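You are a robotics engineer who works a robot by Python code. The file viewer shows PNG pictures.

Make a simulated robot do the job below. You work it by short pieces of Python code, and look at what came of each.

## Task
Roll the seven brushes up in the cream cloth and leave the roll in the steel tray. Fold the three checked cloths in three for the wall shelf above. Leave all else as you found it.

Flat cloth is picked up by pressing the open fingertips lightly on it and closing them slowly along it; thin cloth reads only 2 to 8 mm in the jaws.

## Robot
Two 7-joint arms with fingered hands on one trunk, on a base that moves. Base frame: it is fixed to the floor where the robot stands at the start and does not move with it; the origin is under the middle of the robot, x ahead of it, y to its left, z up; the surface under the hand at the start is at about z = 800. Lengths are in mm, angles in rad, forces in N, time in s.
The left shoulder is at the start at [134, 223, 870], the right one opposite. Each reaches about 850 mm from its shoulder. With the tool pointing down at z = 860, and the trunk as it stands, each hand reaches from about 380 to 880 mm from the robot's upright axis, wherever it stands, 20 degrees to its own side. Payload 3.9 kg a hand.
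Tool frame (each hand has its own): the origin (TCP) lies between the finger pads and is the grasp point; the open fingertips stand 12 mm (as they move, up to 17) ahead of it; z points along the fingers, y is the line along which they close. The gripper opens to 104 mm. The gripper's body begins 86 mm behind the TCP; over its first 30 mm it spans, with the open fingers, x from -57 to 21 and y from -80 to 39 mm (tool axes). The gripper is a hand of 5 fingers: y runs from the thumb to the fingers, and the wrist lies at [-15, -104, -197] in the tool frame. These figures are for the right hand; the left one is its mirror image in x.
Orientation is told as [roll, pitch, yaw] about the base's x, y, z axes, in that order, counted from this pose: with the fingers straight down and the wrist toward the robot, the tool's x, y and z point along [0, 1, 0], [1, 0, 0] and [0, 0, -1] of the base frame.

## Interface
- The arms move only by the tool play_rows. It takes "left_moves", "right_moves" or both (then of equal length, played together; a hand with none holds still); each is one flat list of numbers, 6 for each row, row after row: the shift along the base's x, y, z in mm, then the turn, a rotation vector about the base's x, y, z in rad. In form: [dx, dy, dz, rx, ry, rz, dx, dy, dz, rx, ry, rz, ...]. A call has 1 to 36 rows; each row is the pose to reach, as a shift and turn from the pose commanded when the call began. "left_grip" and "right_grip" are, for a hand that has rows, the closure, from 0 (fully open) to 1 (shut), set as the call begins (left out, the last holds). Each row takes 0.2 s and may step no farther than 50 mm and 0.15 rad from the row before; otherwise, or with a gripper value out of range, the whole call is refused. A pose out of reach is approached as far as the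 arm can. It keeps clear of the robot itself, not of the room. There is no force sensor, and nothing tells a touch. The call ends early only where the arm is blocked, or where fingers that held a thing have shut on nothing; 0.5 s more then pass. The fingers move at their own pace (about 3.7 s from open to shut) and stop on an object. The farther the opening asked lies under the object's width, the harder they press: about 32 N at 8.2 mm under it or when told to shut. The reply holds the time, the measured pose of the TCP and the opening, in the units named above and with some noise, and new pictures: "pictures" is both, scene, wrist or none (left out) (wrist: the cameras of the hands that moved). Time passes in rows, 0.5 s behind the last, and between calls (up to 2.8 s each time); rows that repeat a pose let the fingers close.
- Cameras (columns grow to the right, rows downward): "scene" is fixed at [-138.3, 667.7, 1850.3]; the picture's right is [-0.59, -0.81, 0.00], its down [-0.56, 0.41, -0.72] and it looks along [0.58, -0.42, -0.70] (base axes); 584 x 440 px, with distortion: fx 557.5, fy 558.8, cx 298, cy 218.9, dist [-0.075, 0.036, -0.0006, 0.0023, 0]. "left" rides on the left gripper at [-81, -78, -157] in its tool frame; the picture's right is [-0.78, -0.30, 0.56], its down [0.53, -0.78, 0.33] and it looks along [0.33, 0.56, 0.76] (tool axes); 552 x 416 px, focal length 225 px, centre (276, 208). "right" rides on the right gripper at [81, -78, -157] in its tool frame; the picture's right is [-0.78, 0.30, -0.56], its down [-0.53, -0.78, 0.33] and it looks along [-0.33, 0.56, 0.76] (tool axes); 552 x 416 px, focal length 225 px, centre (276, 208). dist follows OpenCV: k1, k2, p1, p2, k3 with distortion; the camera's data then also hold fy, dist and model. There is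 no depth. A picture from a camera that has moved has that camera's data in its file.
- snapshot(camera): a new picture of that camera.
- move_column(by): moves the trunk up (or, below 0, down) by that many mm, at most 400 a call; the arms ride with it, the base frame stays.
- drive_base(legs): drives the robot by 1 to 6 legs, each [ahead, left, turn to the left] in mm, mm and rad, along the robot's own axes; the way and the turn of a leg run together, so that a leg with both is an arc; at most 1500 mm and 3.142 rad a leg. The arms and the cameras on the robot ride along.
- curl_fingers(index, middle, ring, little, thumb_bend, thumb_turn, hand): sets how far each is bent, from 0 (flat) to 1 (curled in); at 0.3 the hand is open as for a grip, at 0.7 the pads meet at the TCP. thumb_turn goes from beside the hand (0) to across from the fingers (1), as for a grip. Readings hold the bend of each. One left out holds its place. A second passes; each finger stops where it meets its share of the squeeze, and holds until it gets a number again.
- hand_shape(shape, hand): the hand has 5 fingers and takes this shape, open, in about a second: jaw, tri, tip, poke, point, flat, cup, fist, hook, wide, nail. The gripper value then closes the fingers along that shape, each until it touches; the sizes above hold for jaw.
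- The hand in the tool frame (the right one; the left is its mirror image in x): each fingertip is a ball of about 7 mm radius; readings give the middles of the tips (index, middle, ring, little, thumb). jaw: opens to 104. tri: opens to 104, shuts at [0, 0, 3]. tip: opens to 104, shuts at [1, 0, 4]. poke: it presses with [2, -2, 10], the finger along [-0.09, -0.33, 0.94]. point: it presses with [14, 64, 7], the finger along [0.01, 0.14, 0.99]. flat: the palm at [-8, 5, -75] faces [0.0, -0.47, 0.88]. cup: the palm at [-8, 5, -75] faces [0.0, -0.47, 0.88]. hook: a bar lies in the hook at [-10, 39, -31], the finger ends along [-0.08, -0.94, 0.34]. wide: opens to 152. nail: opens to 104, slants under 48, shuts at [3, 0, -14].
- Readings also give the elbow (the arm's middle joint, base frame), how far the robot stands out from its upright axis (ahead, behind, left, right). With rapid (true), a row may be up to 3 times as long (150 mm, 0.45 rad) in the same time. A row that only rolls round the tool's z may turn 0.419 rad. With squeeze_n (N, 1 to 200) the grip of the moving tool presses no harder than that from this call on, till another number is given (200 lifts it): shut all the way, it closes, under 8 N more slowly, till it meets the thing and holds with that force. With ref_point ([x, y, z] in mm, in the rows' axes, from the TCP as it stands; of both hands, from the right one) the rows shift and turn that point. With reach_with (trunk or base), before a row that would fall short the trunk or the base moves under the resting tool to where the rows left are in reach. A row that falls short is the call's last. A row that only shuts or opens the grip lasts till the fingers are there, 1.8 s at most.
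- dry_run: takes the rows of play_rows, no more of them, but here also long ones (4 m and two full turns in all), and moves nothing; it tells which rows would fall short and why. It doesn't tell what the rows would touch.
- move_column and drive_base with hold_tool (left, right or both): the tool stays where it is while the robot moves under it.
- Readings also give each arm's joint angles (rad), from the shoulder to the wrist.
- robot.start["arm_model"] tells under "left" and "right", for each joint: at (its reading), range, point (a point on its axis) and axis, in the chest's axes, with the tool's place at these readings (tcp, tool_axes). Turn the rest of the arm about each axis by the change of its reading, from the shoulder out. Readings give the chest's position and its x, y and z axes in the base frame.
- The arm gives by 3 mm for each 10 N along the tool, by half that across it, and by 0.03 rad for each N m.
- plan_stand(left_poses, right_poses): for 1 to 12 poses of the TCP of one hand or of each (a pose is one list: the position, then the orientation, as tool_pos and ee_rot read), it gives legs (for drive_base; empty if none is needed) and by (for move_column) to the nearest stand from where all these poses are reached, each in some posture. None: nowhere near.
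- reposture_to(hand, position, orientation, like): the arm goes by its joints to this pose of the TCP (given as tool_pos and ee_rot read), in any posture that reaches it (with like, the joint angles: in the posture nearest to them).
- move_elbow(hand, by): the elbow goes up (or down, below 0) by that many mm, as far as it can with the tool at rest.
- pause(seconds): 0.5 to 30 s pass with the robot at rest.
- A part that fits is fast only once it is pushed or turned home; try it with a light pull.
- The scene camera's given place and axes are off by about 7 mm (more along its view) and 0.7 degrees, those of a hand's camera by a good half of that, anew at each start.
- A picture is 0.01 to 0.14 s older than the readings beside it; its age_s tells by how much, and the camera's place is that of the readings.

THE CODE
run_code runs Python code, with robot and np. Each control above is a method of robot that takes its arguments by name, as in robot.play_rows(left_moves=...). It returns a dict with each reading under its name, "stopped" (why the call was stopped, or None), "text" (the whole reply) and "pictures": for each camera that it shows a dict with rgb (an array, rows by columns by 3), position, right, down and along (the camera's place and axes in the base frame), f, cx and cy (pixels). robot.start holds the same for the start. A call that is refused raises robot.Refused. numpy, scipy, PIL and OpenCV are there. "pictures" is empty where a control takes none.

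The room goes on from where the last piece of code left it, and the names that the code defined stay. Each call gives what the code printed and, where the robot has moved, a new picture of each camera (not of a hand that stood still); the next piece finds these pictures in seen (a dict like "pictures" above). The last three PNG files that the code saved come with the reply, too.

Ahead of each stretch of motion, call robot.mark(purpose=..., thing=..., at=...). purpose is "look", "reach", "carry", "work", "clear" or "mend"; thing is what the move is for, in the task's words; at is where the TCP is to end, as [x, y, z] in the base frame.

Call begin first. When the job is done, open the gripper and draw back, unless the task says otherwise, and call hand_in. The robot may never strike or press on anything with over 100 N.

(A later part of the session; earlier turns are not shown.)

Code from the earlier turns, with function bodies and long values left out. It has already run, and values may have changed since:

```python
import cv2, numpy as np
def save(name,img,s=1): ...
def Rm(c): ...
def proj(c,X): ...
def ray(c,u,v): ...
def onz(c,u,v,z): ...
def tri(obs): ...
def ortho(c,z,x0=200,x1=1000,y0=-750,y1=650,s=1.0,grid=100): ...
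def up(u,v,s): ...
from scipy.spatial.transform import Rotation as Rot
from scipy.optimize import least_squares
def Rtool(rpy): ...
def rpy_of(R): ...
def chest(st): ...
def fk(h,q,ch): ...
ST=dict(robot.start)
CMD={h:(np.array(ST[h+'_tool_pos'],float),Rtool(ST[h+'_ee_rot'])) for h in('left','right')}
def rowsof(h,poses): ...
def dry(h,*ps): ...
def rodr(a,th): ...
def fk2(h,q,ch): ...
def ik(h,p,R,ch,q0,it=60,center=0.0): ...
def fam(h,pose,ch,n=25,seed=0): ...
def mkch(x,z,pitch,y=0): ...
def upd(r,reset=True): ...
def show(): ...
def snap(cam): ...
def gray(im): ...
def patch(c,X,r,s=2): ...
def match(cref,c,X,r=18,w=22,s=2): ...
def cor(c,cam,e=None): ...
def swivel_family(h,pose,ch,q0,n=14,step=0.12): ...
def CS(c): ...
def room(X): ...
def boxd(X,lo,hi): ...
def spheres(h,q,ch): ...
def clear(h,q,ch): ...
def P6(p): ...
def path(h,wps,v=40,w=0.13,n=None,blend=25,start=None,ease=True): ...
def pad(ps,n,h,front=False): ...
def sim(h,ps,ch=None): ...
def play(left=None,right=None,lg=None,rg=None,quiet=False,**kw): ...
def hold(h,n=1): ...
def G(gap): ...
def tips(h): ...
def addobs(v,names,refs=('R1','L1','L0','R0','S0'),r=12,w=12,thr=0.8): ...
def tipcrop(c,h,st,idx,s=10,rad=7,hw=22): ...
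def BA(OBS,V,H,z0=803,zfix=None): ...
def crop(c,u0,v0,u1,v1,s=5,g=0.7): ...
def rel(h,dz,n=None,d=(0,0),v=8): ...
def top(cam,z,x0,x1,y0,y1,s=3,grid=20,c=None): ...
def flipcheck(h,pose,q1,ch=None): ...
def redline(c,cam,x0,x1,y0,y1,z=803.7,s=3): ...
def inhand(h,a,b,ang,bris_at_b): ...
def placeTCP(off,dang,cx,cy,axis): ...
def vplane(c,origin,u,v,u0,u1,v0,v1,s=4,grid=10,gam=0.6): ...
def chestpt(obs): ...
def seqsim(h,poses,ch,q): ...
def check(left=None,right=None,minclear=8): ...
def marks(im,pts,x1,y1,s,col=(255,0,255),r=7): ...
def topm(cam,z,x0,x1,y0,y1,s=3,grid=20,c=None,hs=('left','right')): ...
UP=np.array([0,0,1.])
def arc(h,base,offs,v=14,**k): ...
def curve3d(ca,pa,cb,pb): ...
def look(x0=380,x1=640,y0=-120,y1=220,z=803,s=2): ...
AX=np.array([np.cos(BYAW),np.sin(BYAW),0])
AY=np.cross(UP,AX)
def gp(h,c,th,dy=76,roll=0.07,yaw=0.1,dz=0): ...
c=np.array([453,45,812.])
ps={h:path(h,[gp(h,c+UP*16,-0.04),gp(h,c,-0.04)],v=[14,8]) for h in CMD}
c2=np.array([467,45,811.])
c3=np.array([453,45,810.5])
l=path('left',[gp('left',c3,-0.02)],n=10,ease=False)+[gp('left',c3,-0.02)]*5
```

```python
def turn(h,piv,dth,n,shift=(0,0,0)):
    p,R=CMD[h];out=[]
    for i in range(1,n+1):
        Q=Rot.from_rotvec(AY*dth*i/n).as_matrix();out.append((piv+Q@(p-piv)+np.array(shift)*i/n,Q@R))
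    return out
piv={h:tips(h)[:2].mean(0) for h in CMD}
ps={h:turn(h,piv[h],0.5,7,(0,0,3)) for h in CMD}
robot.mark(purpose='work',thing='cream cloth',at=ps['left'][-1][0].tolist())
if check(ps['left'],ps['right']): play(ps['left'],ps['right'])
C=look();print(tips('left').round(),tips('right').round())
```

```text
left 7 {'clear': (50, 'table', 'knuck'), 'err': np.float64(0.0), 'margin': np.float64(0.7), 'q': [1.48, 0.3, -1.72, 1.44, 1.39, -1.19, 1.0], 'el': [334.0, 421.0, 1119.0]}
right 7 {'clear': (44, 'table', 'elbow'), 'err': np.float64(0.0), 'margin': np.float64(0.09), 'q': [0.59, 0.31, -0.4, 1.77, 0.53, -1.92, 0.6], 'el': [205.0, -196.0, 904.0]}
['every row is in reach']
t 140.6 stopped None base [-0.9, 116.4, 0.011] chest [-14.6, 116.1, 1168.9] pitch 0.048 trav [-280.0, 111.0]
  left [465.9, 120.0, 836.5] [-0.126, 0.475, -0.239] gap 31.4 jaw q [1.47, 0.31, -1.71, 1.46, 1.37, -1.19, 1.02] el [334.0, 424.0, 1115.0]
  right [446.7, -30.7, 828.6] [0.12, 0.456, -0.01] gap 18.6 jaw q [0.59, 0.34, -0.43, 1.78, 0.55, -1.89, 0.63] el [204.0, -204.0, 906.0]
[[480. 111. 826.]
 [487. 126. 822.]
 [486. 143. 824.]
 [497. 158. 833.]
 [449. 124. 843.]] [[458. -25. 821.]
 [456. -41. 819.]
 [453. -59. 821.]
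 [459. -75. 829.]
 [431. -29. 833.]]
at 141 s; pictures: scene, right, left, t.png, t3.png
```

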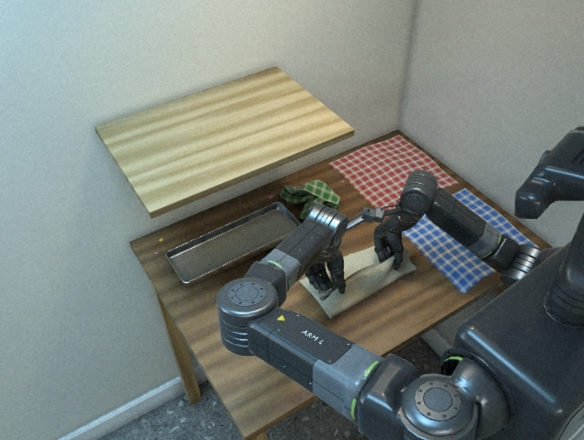

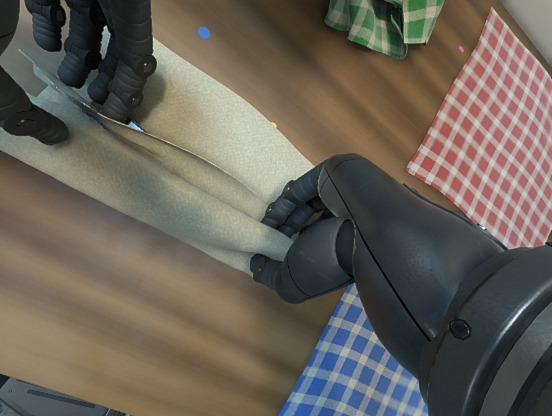

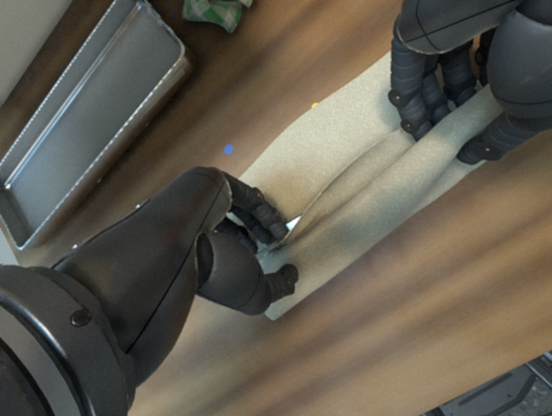

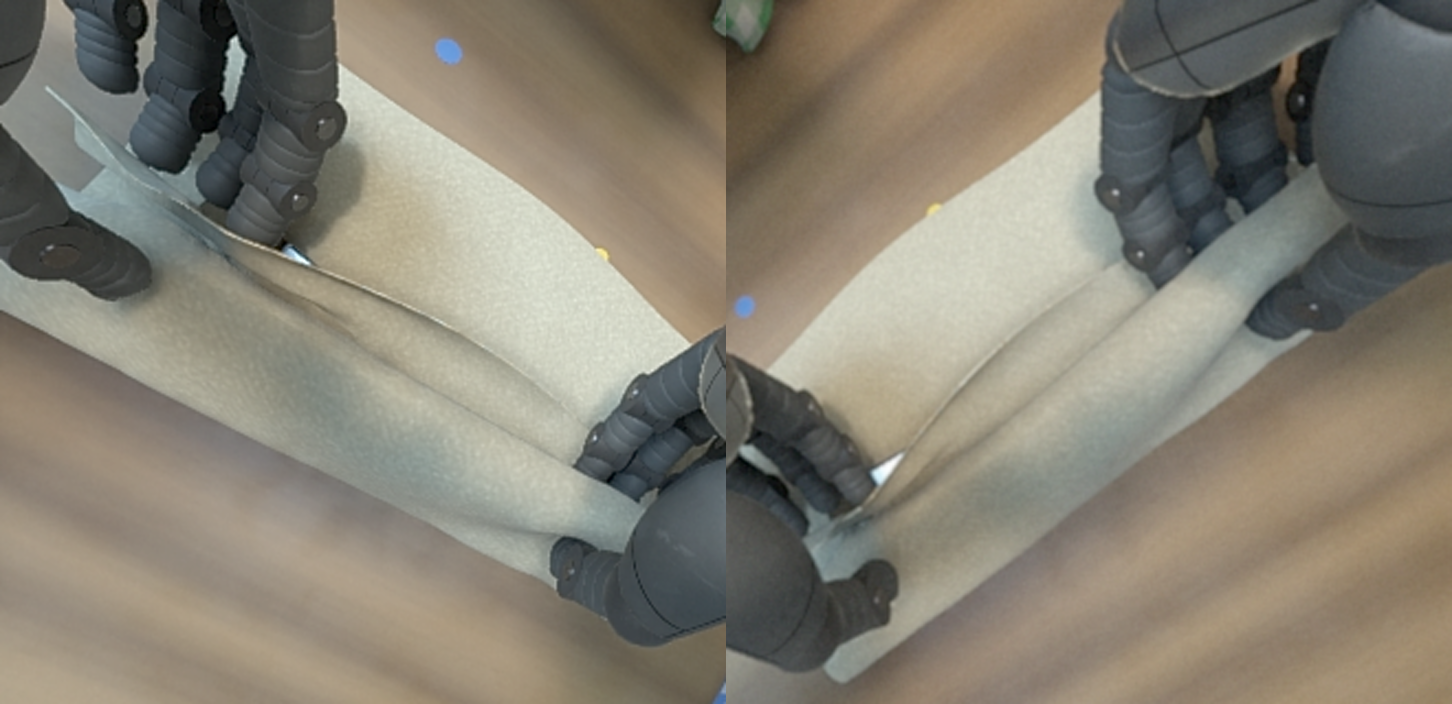

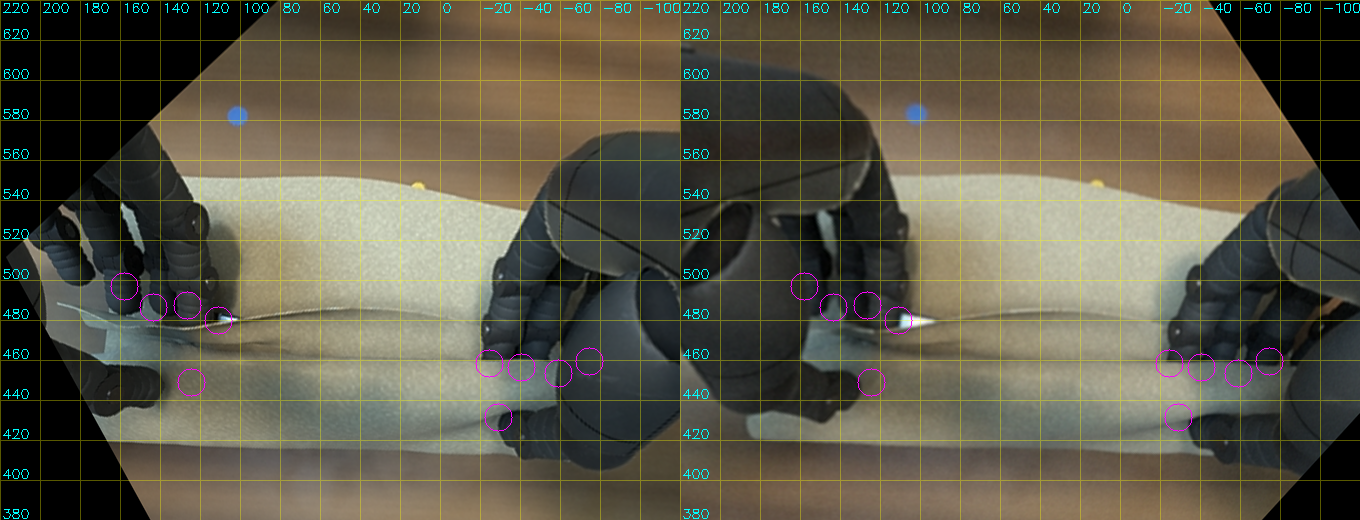

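```python
robot.mark(purpose='clear',thing='cream cloth',at=[505,135,865])
play(hold('left'),hold('right'),lg=G(44),rg=G(44),quiet=True)
OLf=[-0.07,-0.03,-0.2];ORf=[0.07,-0.03,0.04]
l=path('left',[(CMD['left'][0]+[6,0,28],CMD['left'][1]),[515,128,868]+OLf],v=[14,25]);rr=path('right',[(CMD['right'][0]+[6,0,32],CMD['right'][1]),[500,-45,868]+ORf],v=[14,25])
if check(l,rr): play(l,rr)
C=look(360,620)
```

```text
left 8 {'clear': (60, 'shelf', 'wrist'), 'err': np.float64(0.3), 'margin': np.float64(0.71), 'q': [1.52, 0.42, -1.78, 1.75, 0.77, -1.07, 1.41], 'el': [325.0, 459.0, 1131.0]}
right 8 {'clear': (45, 'table', 'elbow'), 'err': np.float64(0.2), 'margin': np.float64(0.03), 'q': [0.53, 0.43, -0.45, 1.98, 0.35, -1.57, 0.57], 'el': [184.0, -235.0, 905.0]}
['every row is in reach']
t 144.0 stopped None base [-0.9, 116.4, 0.011] chest [-15.0, 116.0, 1169.0] pitch 0.048 trav [-280.0, 111.0]
  left [514.4, 128.0, 868.4] [-0.075, -0.035, -0.195] gap 43.8 jaw q [1.52, 0.43, -1.78, 1.75, 0.75, -1.07, 1.42] el [324.0, 461.0, 1128.0]
  right [500.0, -45.4, 868.1] [0.066, -0.03, 0.04] gap 43.8 jaw q [0.58, 0.52, -0.55, 1.98, 0.41, -1.52, 0.68] el [188.0, -259.0, 923.0]
at 144 s; pictures: scene, right, left, t.png, t3.png
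```

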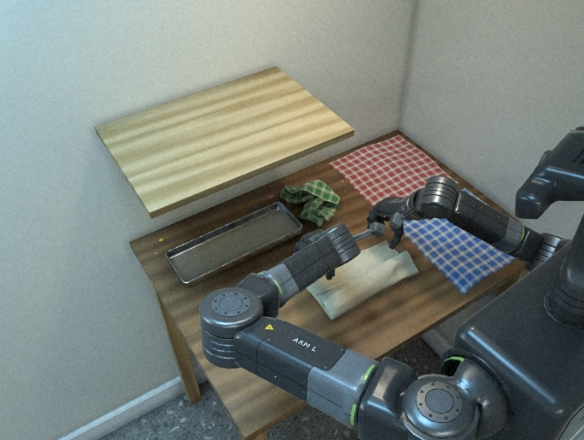

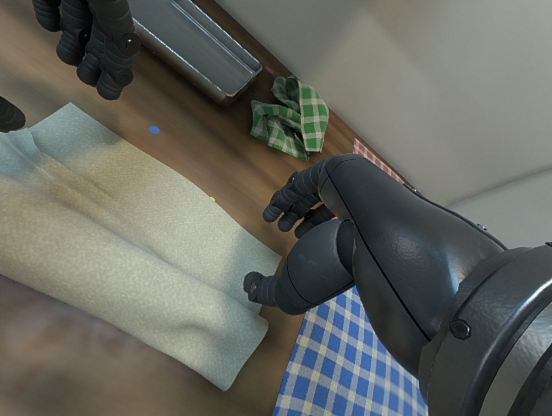

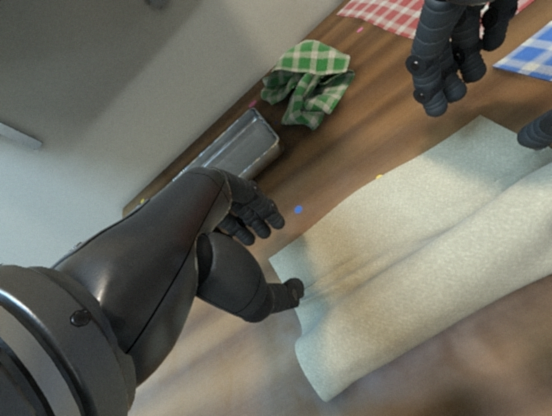

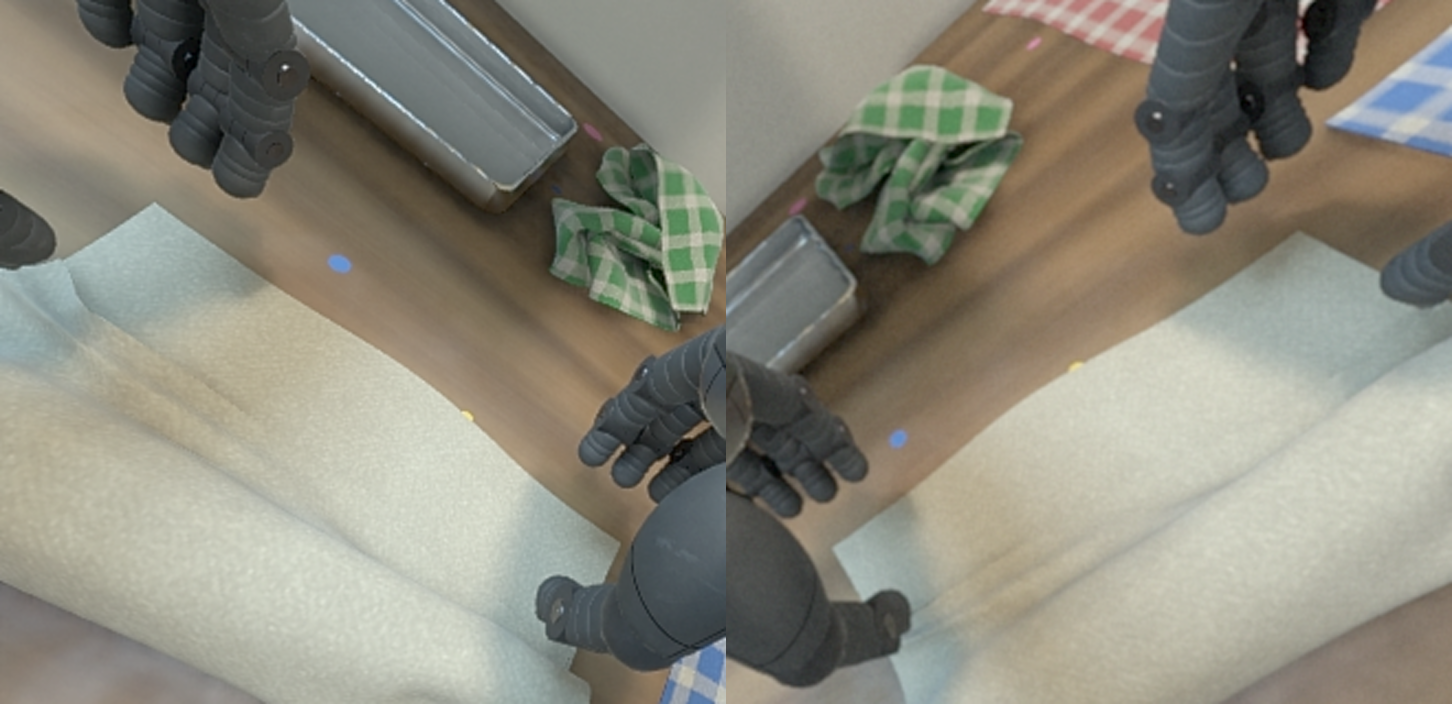

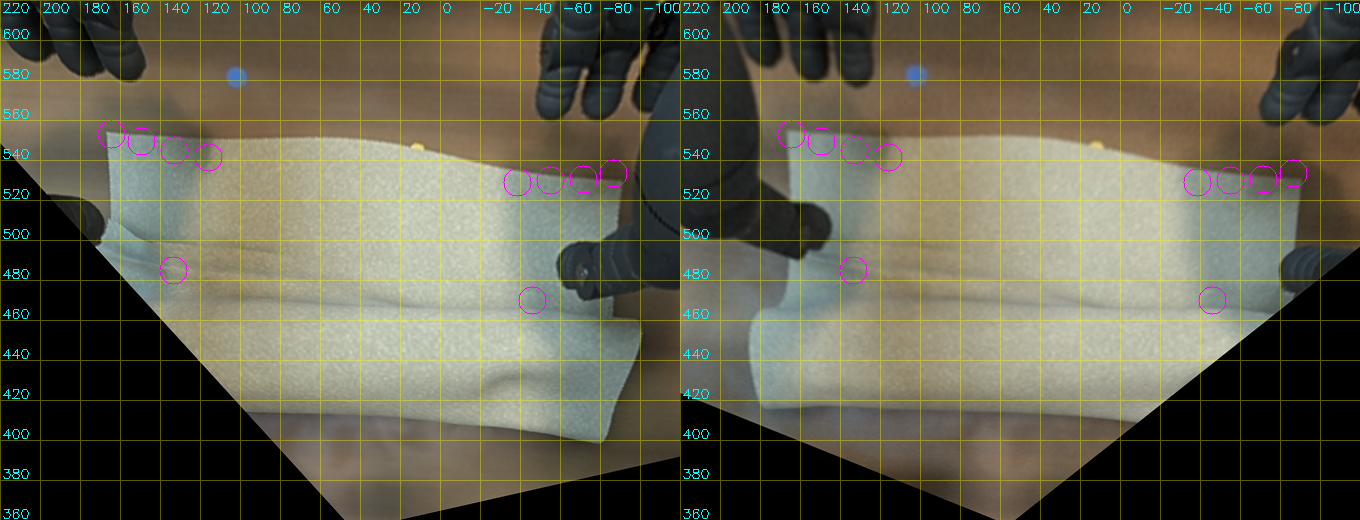

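```python
cs=cor(C[2],'scene');cl=cor(C[1],'left');cr=cor(C[0],'right')
a=vplane(cs,[0,172,0],[1,0,0],[0,0,1],390,570,790,860,7,10,1.0)
b=vplane(cl,[0,172,0],[1,0,0],[0,0,1],390,570,790,860,7,10,1.0)
d=vplane(cr,[0,-82,0],[1,0,0],[0,0,1],390,570,790,860,7,10,1.0)
save('t.png',np.vstack([a,b,d]));save('t2.png',crop(C[2],290,230,430,330,8,1.0))
```

```text
at 144 s; pictures: t.png, t2.png
```

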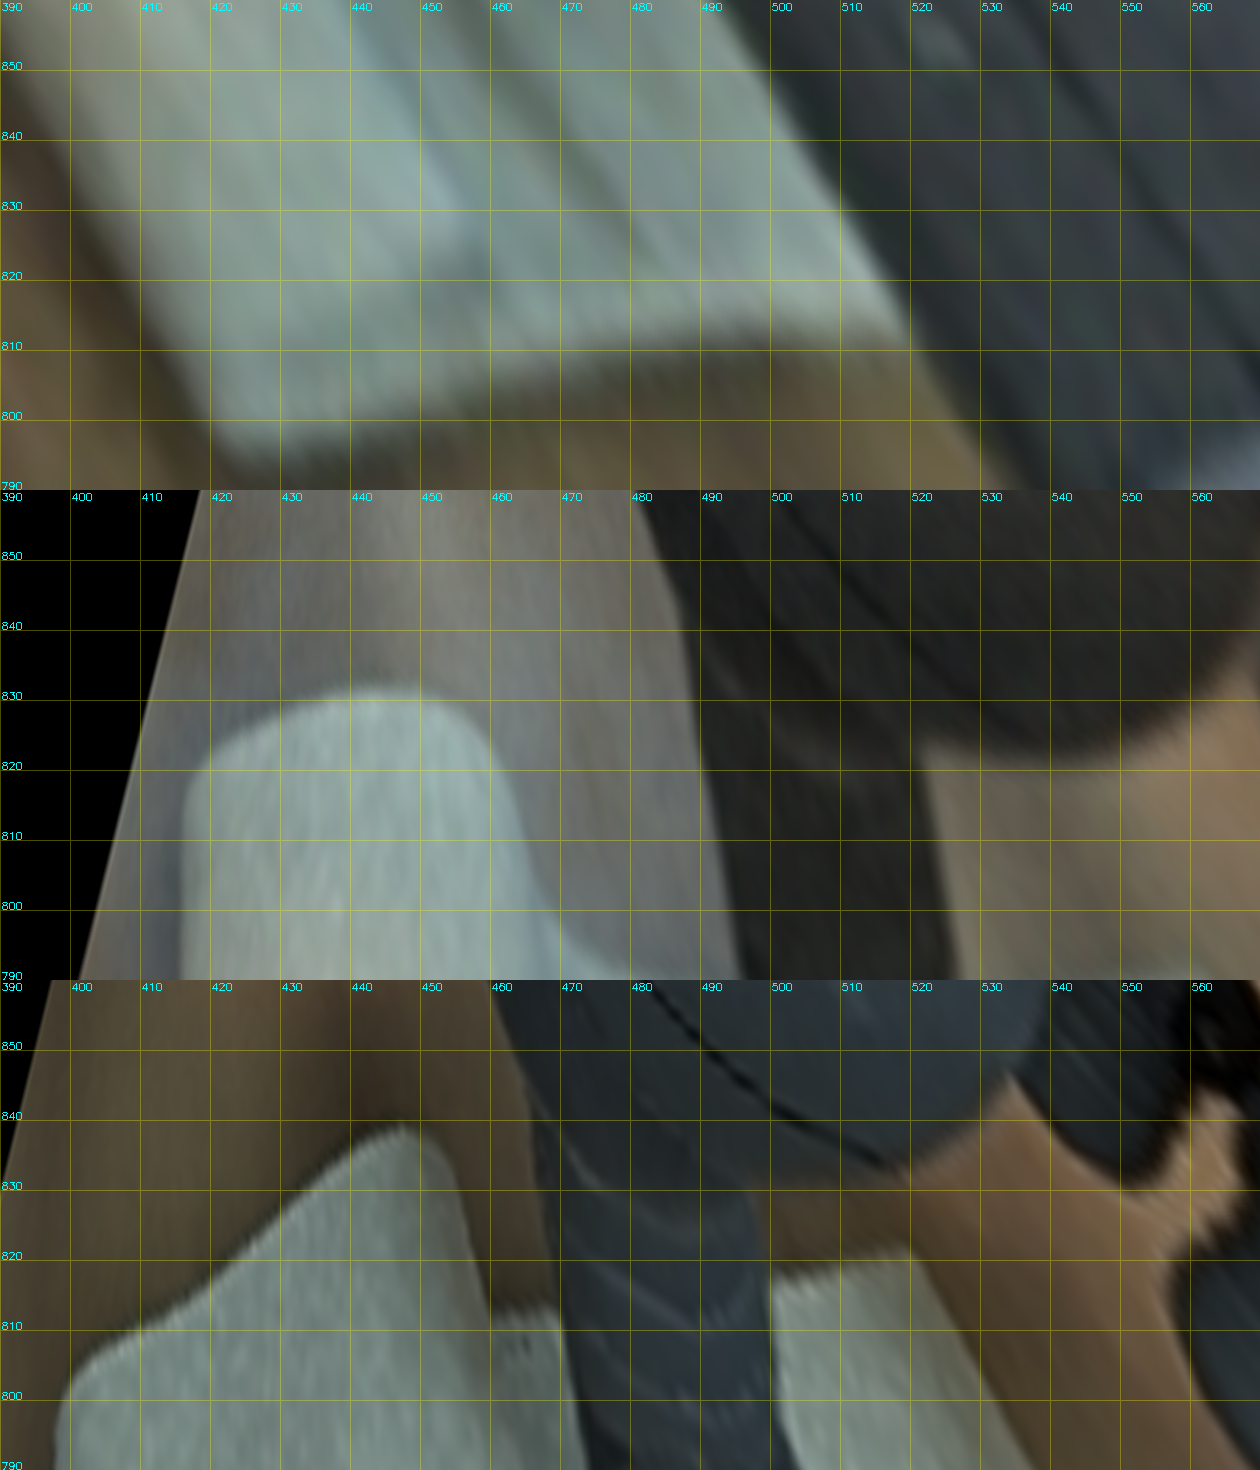

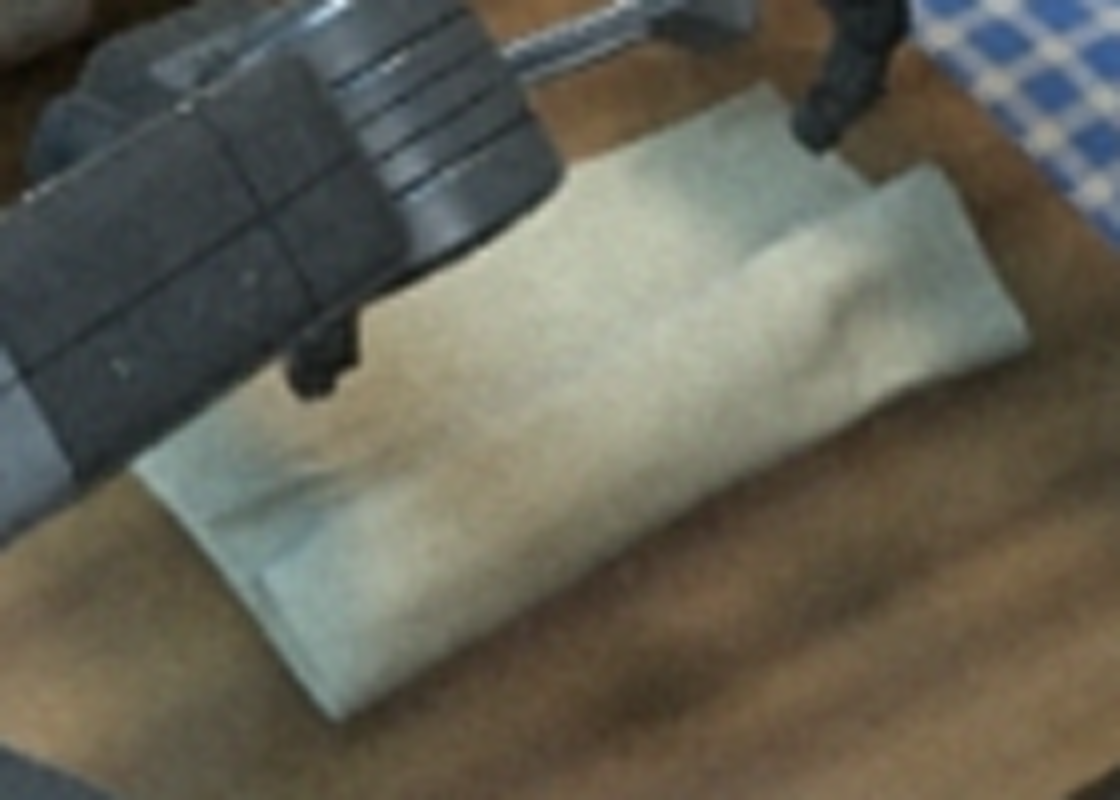

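```python
def avgsnap(cam,n=6):
    cs=[robot.snapshot(camera=cam)['pictures'][cam] for i in range(n)];c=dict(cs[-1]);c['rgb']=np.mean([a['rgb'].astype(np.float32) for a in cs],0).astype(np.float32);return c
def enh(c,cam,z,x0,x1,y0,y1,s=4,grid=20,k=5):
    cc=cor(c,cam);im=ortho(cc,z,x0,x1,y0,y1,s,0).astype(np.float32).mean(2)
    hp=cv2.GaussianBlur(im,(0,0),sigmaX=6,sigmaY=1.5)-cv2.GaussianBlur(im,(0,0),14)
    o=np.clip(128+k*hp,0,255).astype(np.uint8);o=np.dstack([o]*3)
    for gx in range(int(np.ceil(x0/grid)*grid),int(x1)+1,grid):
        r=int((x1-gx)*s);cv2.line(o,(0,r),(25,r),(255,255,0),1);cv2.putText(o,str(gx),(2,r-2),0,0.45,(255,0,0),1)
    for gy in range(int(np.ceil(y0/grid)*grid),int(y1)+1,grid):
        q=int((y1-gy)*s);cv2.line(o,(q,0),(q,20),(255,255,0),1);cv2.putText(o,str(gy),(q+2,12),0,0.45,(255,0,0),1)
    return o
ar,al=avgsnap('right'),avgsnap('left')
save('t.png',np.vstack([enh(ar,'right',805,440,570,-110,190,4,k=12),enh(al,'left',805,440,570,-110,190,4,k=12)]))
```

```text
at 144 s; pictures: t.png
```

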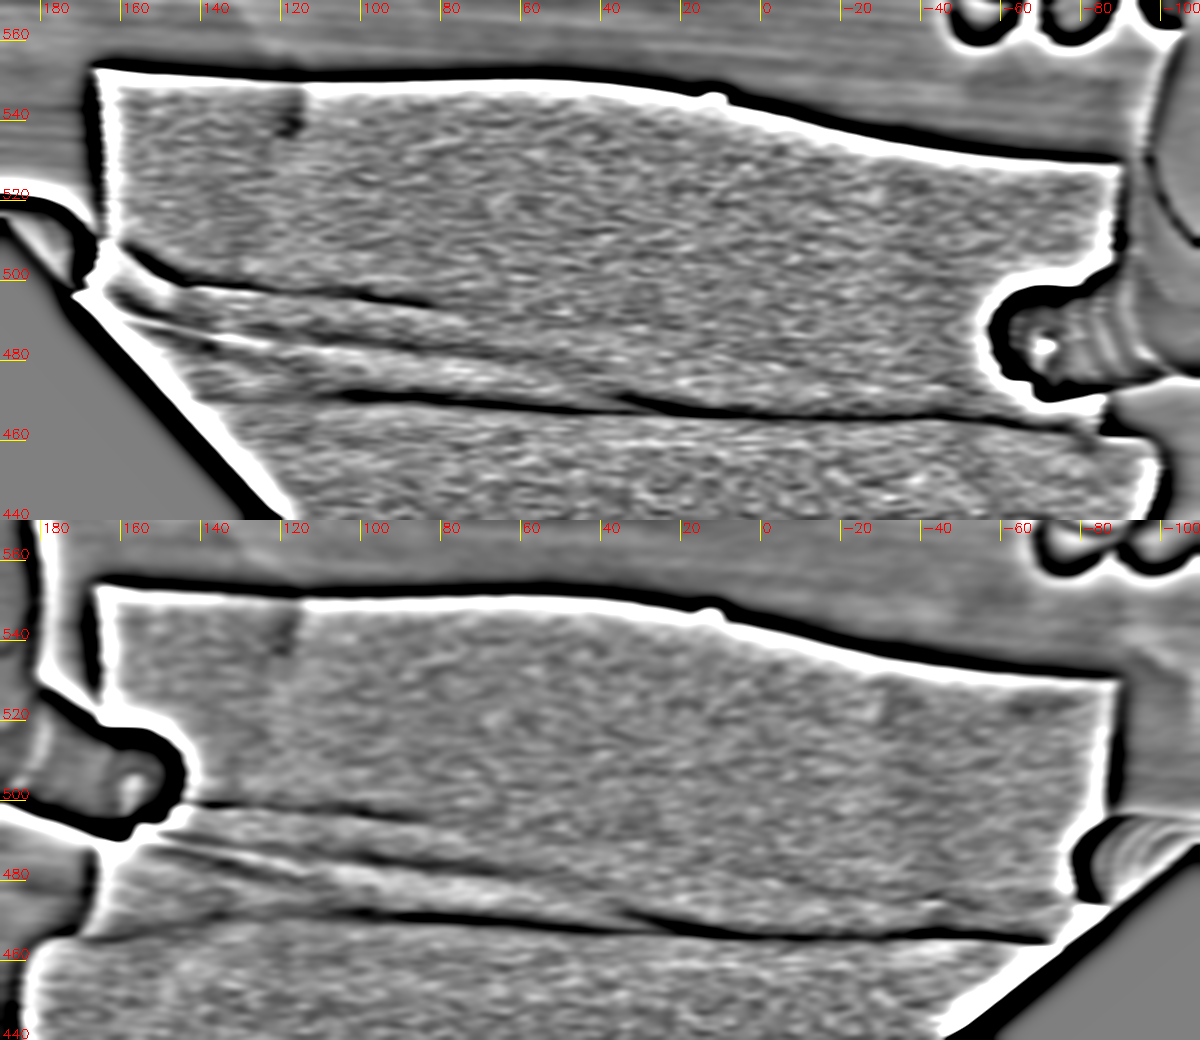

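```python
def level(h,yaw,idx=(0,1),bias=0.0):
    """roll/pitch that put thumb, index and middle tips level (from the present finger readings)"""
    T=np.array(ST[h+'_fingertips'])
    def f(a):
        z=(T@Rtool([a[0],a[1],yaw]).T)[:,2];return [z[0]-z[4]-bias,z[1]-z[4]-bias,a[0]*15,a[1]*1]
    a=least_squares(f,[0,0]).x;return [round(float(a[0]),3),round(float(a[1]),3),yaw]
robot.mark(purpose='reach',thing='cream cloth',at=[524,135,812])
l=path('left',[[525,135,835,-0.04,-0.02,-0.08]],v=14);rr=path('right',[[503.5,-50,835,0.04,-0.02,-0.02]],v=14)
if check(l,rr): play(l,rr,lg=G(33),rg=G(35),quiet=True)
for h,yw in(('left',-0.08),('right',-0.02)): print(ST[h+'_fingertips'],ST[h+'_finger_gap'],level(h,yw),tips(h).round(1).tolist())
```

```text
left 4 {'clear': (69, 'table', 'knuck'), 'err': np.float64(0.4), 'margin': np.float64(0.77), 'q': [1.47, 0.37, -1.8, 1.67, 0.71, -1.13, 1.5], 'el': [328.0, 443.0, 1113.0]}
right 4 {'clear': (63, 'table', 'elbow'), 'err': np.float64(0.4), 'margin': np.float64(0.49), 'q': [0.54, 0.51, -0.58, 1.92, 0.32, -1.49, 0.72], 'el': [183.0, -254.0, 914.0]}
['every row is in reach']
[[-5.6, 23.9, 4.1], [11.4, 24.1, 3.9], [28.4, 23.8, 0.1], [42.5, 27.0, -11.7], [0.0, -25.2, 3.2]] 33.6 [-0.005, -0.017, -0.08] [[547.4, 127.7, 831.9], [548.9, 144.6, 831.4], [549.9, 161.7, 834.5], [553.9, 176.0, 845.8], [498.8, 137.1, 831.4]]
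[[6.1, 23.9, 4.5], [-11.8, 24.6, 4.0], [-28.6, 25.4, 0.9], [-42.4, 26.5, -11.8], [0.5, -25.9, 3.2]] 36.2 [0.012, -0.022, -0.02] [[527.5, -44.1, 830.8], [527.9, -62.0, 830.6], [528.3, -79.0, 833.0], [529.0, -93.3, 845.1], [477.6, -48.9, 831.1]]
at 146 s; pictures: scene, right, left
```

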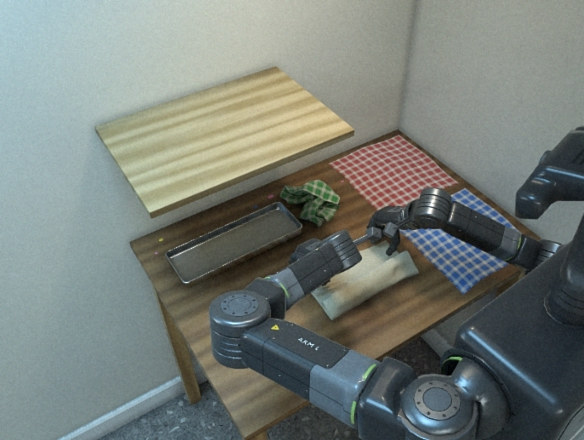

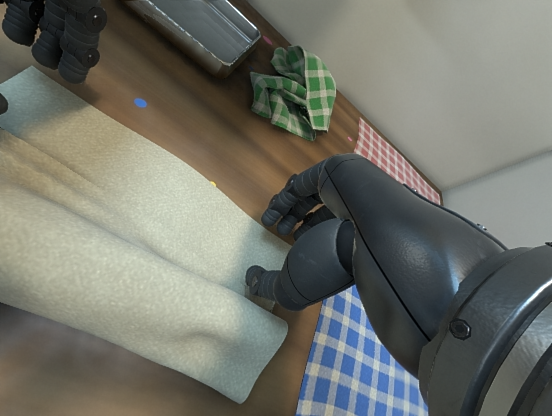

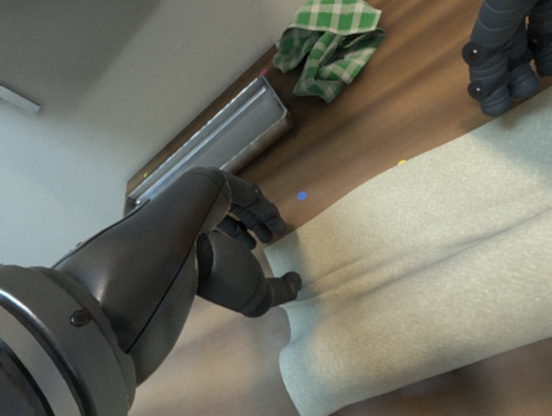

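```python
OLp=[-0.03,-0.014,-0.08];ORp=[0.035,-0.022,-0.02]
l=path('left',[[525.5,134,820]+OLp,[525.5,134,809.3]+OLp],v=[10,5]);rr=path('right',[[503.5,-50,820]+ORp,[503.5,-50,809.8]+ORp],v=[10,5])
play(l,rr,quiet=True)
for h in('left','right'): print(ST[h+'_tool_pos'],tips(h).round(1).tolist())
robot.mark(purpose='work',thing='cream cloth',at=[513,134,810])
l=rel('left',0,n=6,d=(-12,0));rr=rel('right',0,n=6,d=(-12,0))
play(l+[l[-1]],rr+[rr[-1]],lg=1,rg=1,squeeze_n=12)
for h in('left','right'): print(tips(h).round(1).tolist())
C=look(360,620)
```

```text
[524.6, 134.2, 812.6] [[548.0, 126.6, 809.1], [549.6, 143.5, 808.8], [550.6, 160.6, 812.1], [554.7, 174.8, 823.5], [501.4, 136.4, 808.7]]
[502.3, -50.1, 812.7] [[526.4, -44.2, 809.0], [526.8, -62.2, 808.8], [527.2, -79.1, 811.3], [527.8, -93.3, 823.5], [477.6, -49.9, 808.3]]
t 149.0 stopped None base [-0.9, 116.4, 0.011] chest [-16.6, 116.2, 1168.6] pitch 0.047 trav [-280.0, 111.0]
  left [512.6, 133.6, 813.3] [-0.03, -0.021, -0.08] gap 0.0 jaw q [1.42, 0.36, -1.82, 1.67, 0.64, -1.13, 1.55] el [326.0, 441.1, 1097.0]
  right [490.3, -49.0, 813.1] [0.04, -0.025, -0.018] gap 0.0 jaw q [0.47, 0.52, -0.59, 1.94, 0.28, -1.43, 0.73] el [163.0, -256.0, 906.0]
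[[516.4, 127.2, 808.7], [514.1, 144.8, 806.9], [514.6, 161.8, 811.6], [517.7, 175.2, 825.3], [506.3, 134.4, 808.0]]
[[491.8, -42.5, 809.6], [493.1, -60.5, 808.2], [489.2, -76.6, 811.9], [490.7, -90.4, 823.1], [481.7, -49.0, 809.1]]
at 149 s; pictures: scene, right, left, t.png, t3.png
```

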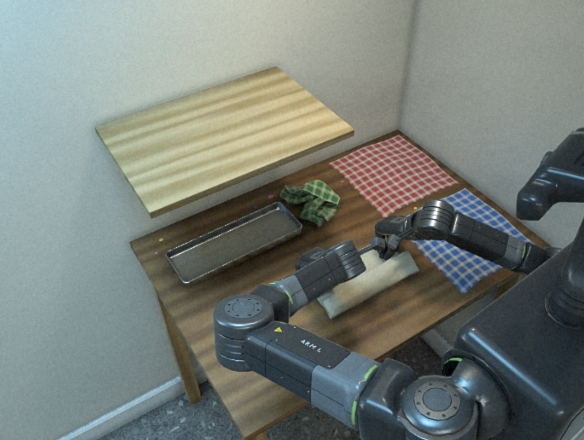

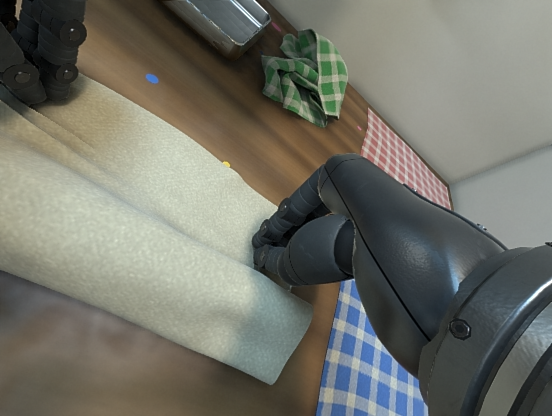

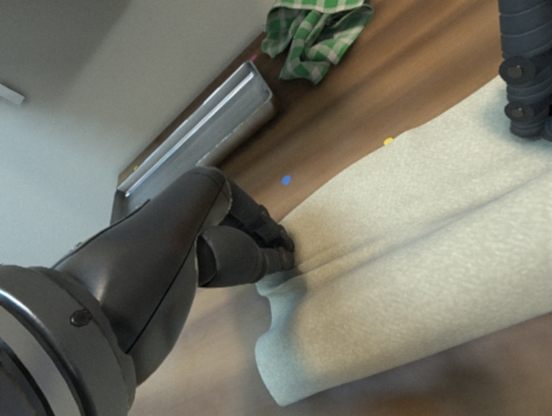

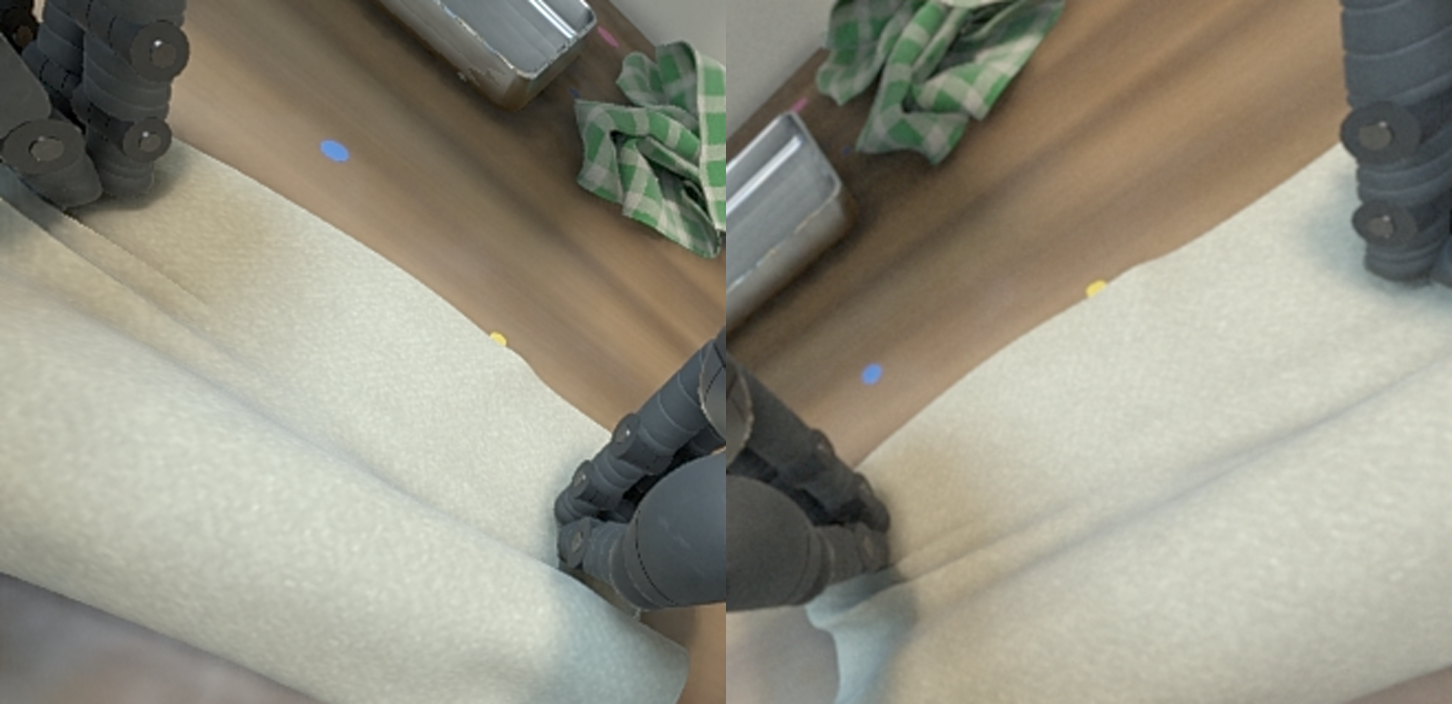

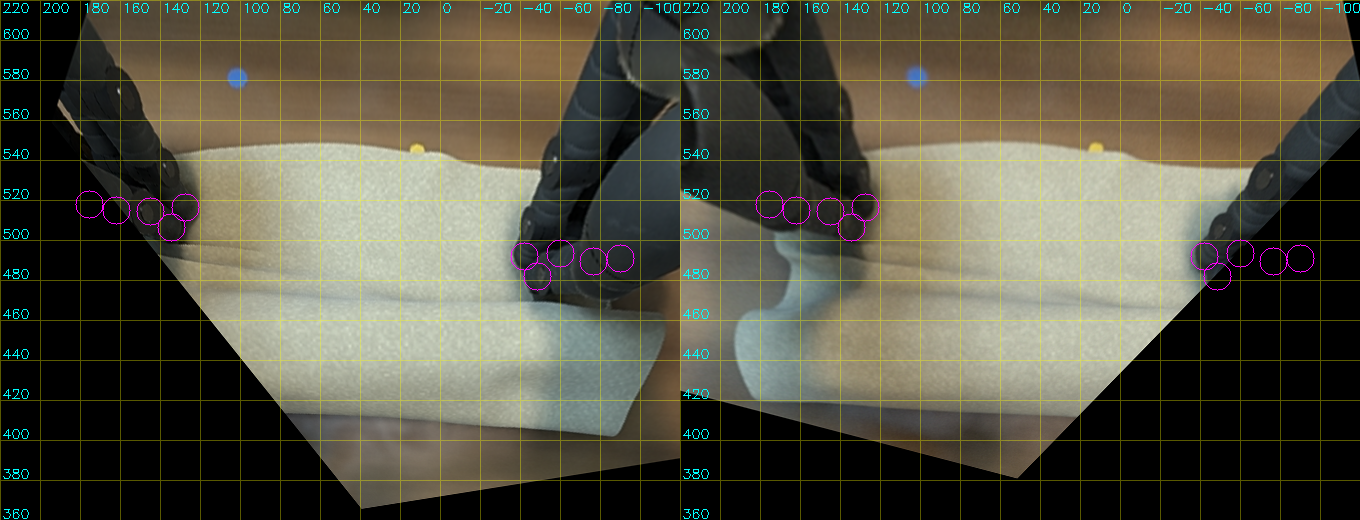

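```python
ar,al=avgsnap('right'),avgsnap('left')
def cropf(c,u0,v0,u1,v1,s,g=0.6):
    im=c['rgb'][v0:v1,u0:u1].astype(np.float32);im=(255*(im/255)**g).clip(0,255).astype(np.uint8);return cv2.resize(im,None,fx=s,fy=s,interpolation=cv2.INTER_CUBIC)
save('t.png',np.vstack([np.hstack([cropf(ar,0,30,120,140,6),cropf(al,230,200,350,310,6)]),np.hstack([cropf(ar,210,200,330,310,6),cropf(al,432,60,552,170,6)])]))
```

```text
at 150 s; pictures: t.png
```

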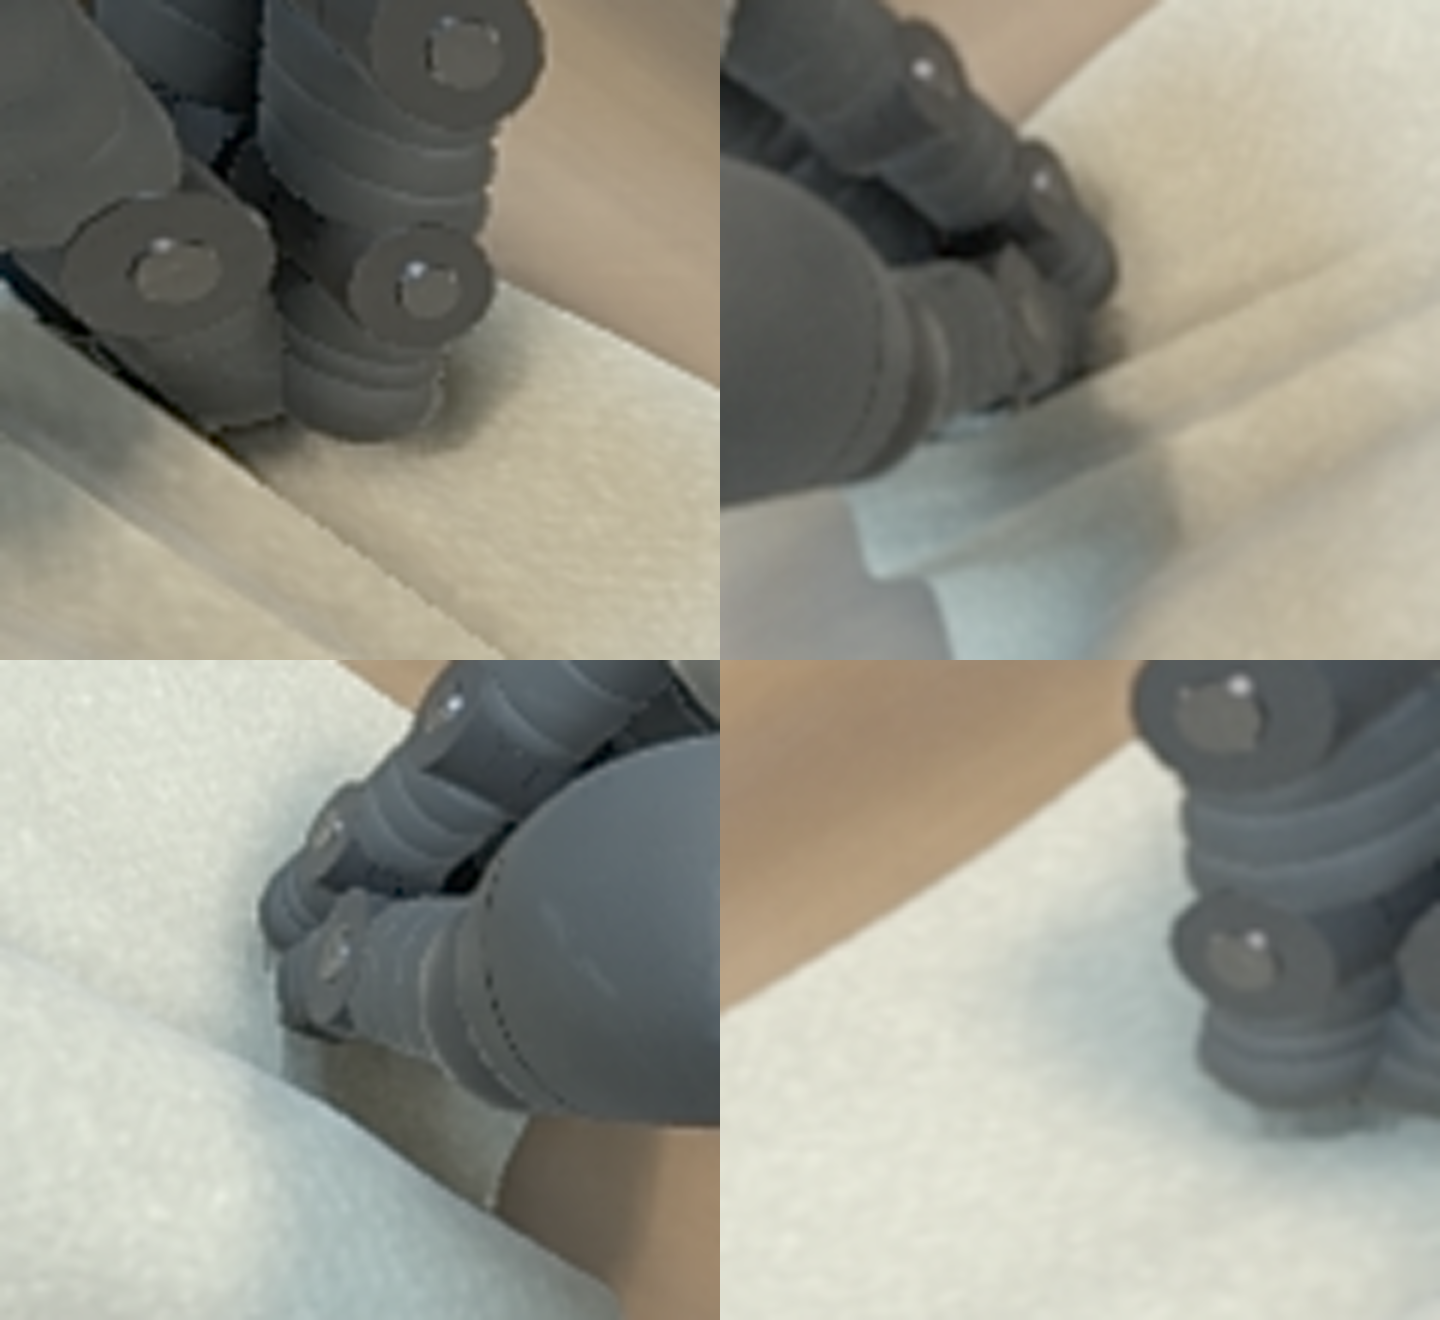

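```python
robot.mark(purpose='mend',thing='cream cloth',at=[521,130,820])
play(rel('left',10,n=1),rel('right',10,n=1),quiet=True)
OLp=[-0.03,-0.002,-0.08];ORp=[0.03,-0.006,-0.02]
l=path('left',[[520,130,821]+OLp],n=6);rr=path('right',[[502,-50,821]+ORp],n=6)
if check(l,rr): play(l,rr,lg=G(38),rg=G(39),squeeze_n=7)
C=look(440,600,s=2);print(tips('left').round(1).tolist(),tips('right').round(1).tolist())
```

```text
left 6 {'clear': (54, 'table', 'knuck'), 'err': np.float64(0.1), 'margin': np.float64(0.75), 'q': [1.44, 0.35, -1.8, 1.64, 0.71, -1.13, 1.5], 'el': [329.0, 436.0, 1104.0]}
right 6 {'clear': (55, 'table', 'knuck'), 'err': np.float64(0.1), 'margin': np.float64(0.53), 'q': [0.53, 0.5, -0.59, 1.9, 0.31, -1.47, 0.71], 'el': [179.0, -252.0, 910.0]}
['every row is in reach']
t 152.2 stopped None base [-0.9, 116.4, 0.011] chest [-15.0, 116.0, 1168.5] pitch 0.048 trav [-280.0, 111.0]
  left [518.8, 130.3, 821.4] [-0.03, -0.003, -0.079] gap 37.8 jaw q [1.43, 0.35, -1.8, 1.65, 0.69, -1.14, 1.51] el [328.0, 437.0, 1101.0]
  right [501.4, -50.1, 821.8] [0.028, -0.002, -0.017] gap 39.4 jaw q [0.52, 0.5, -0.59, 1.9, 0.31, -1.47, 0.7] el [177.0, -251.0, 911.0]
[[543.7, 122.3, 817.6], [545.6, 138.8, 816.9], [546.2, 156.0, 820.4], [551.3, 171.3, 832.3], [492.4, 132.9, 818.1]] [[527.8, -44.0, 817.8], [529.0, -61.7, 817.2], [527.8, -78.4, 821.2], [529.7, -93.6, 832.8], [473.2, -49.4, 819.6]]
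at 152 s; pictures: scene, right, left, t.png, t3.png
```

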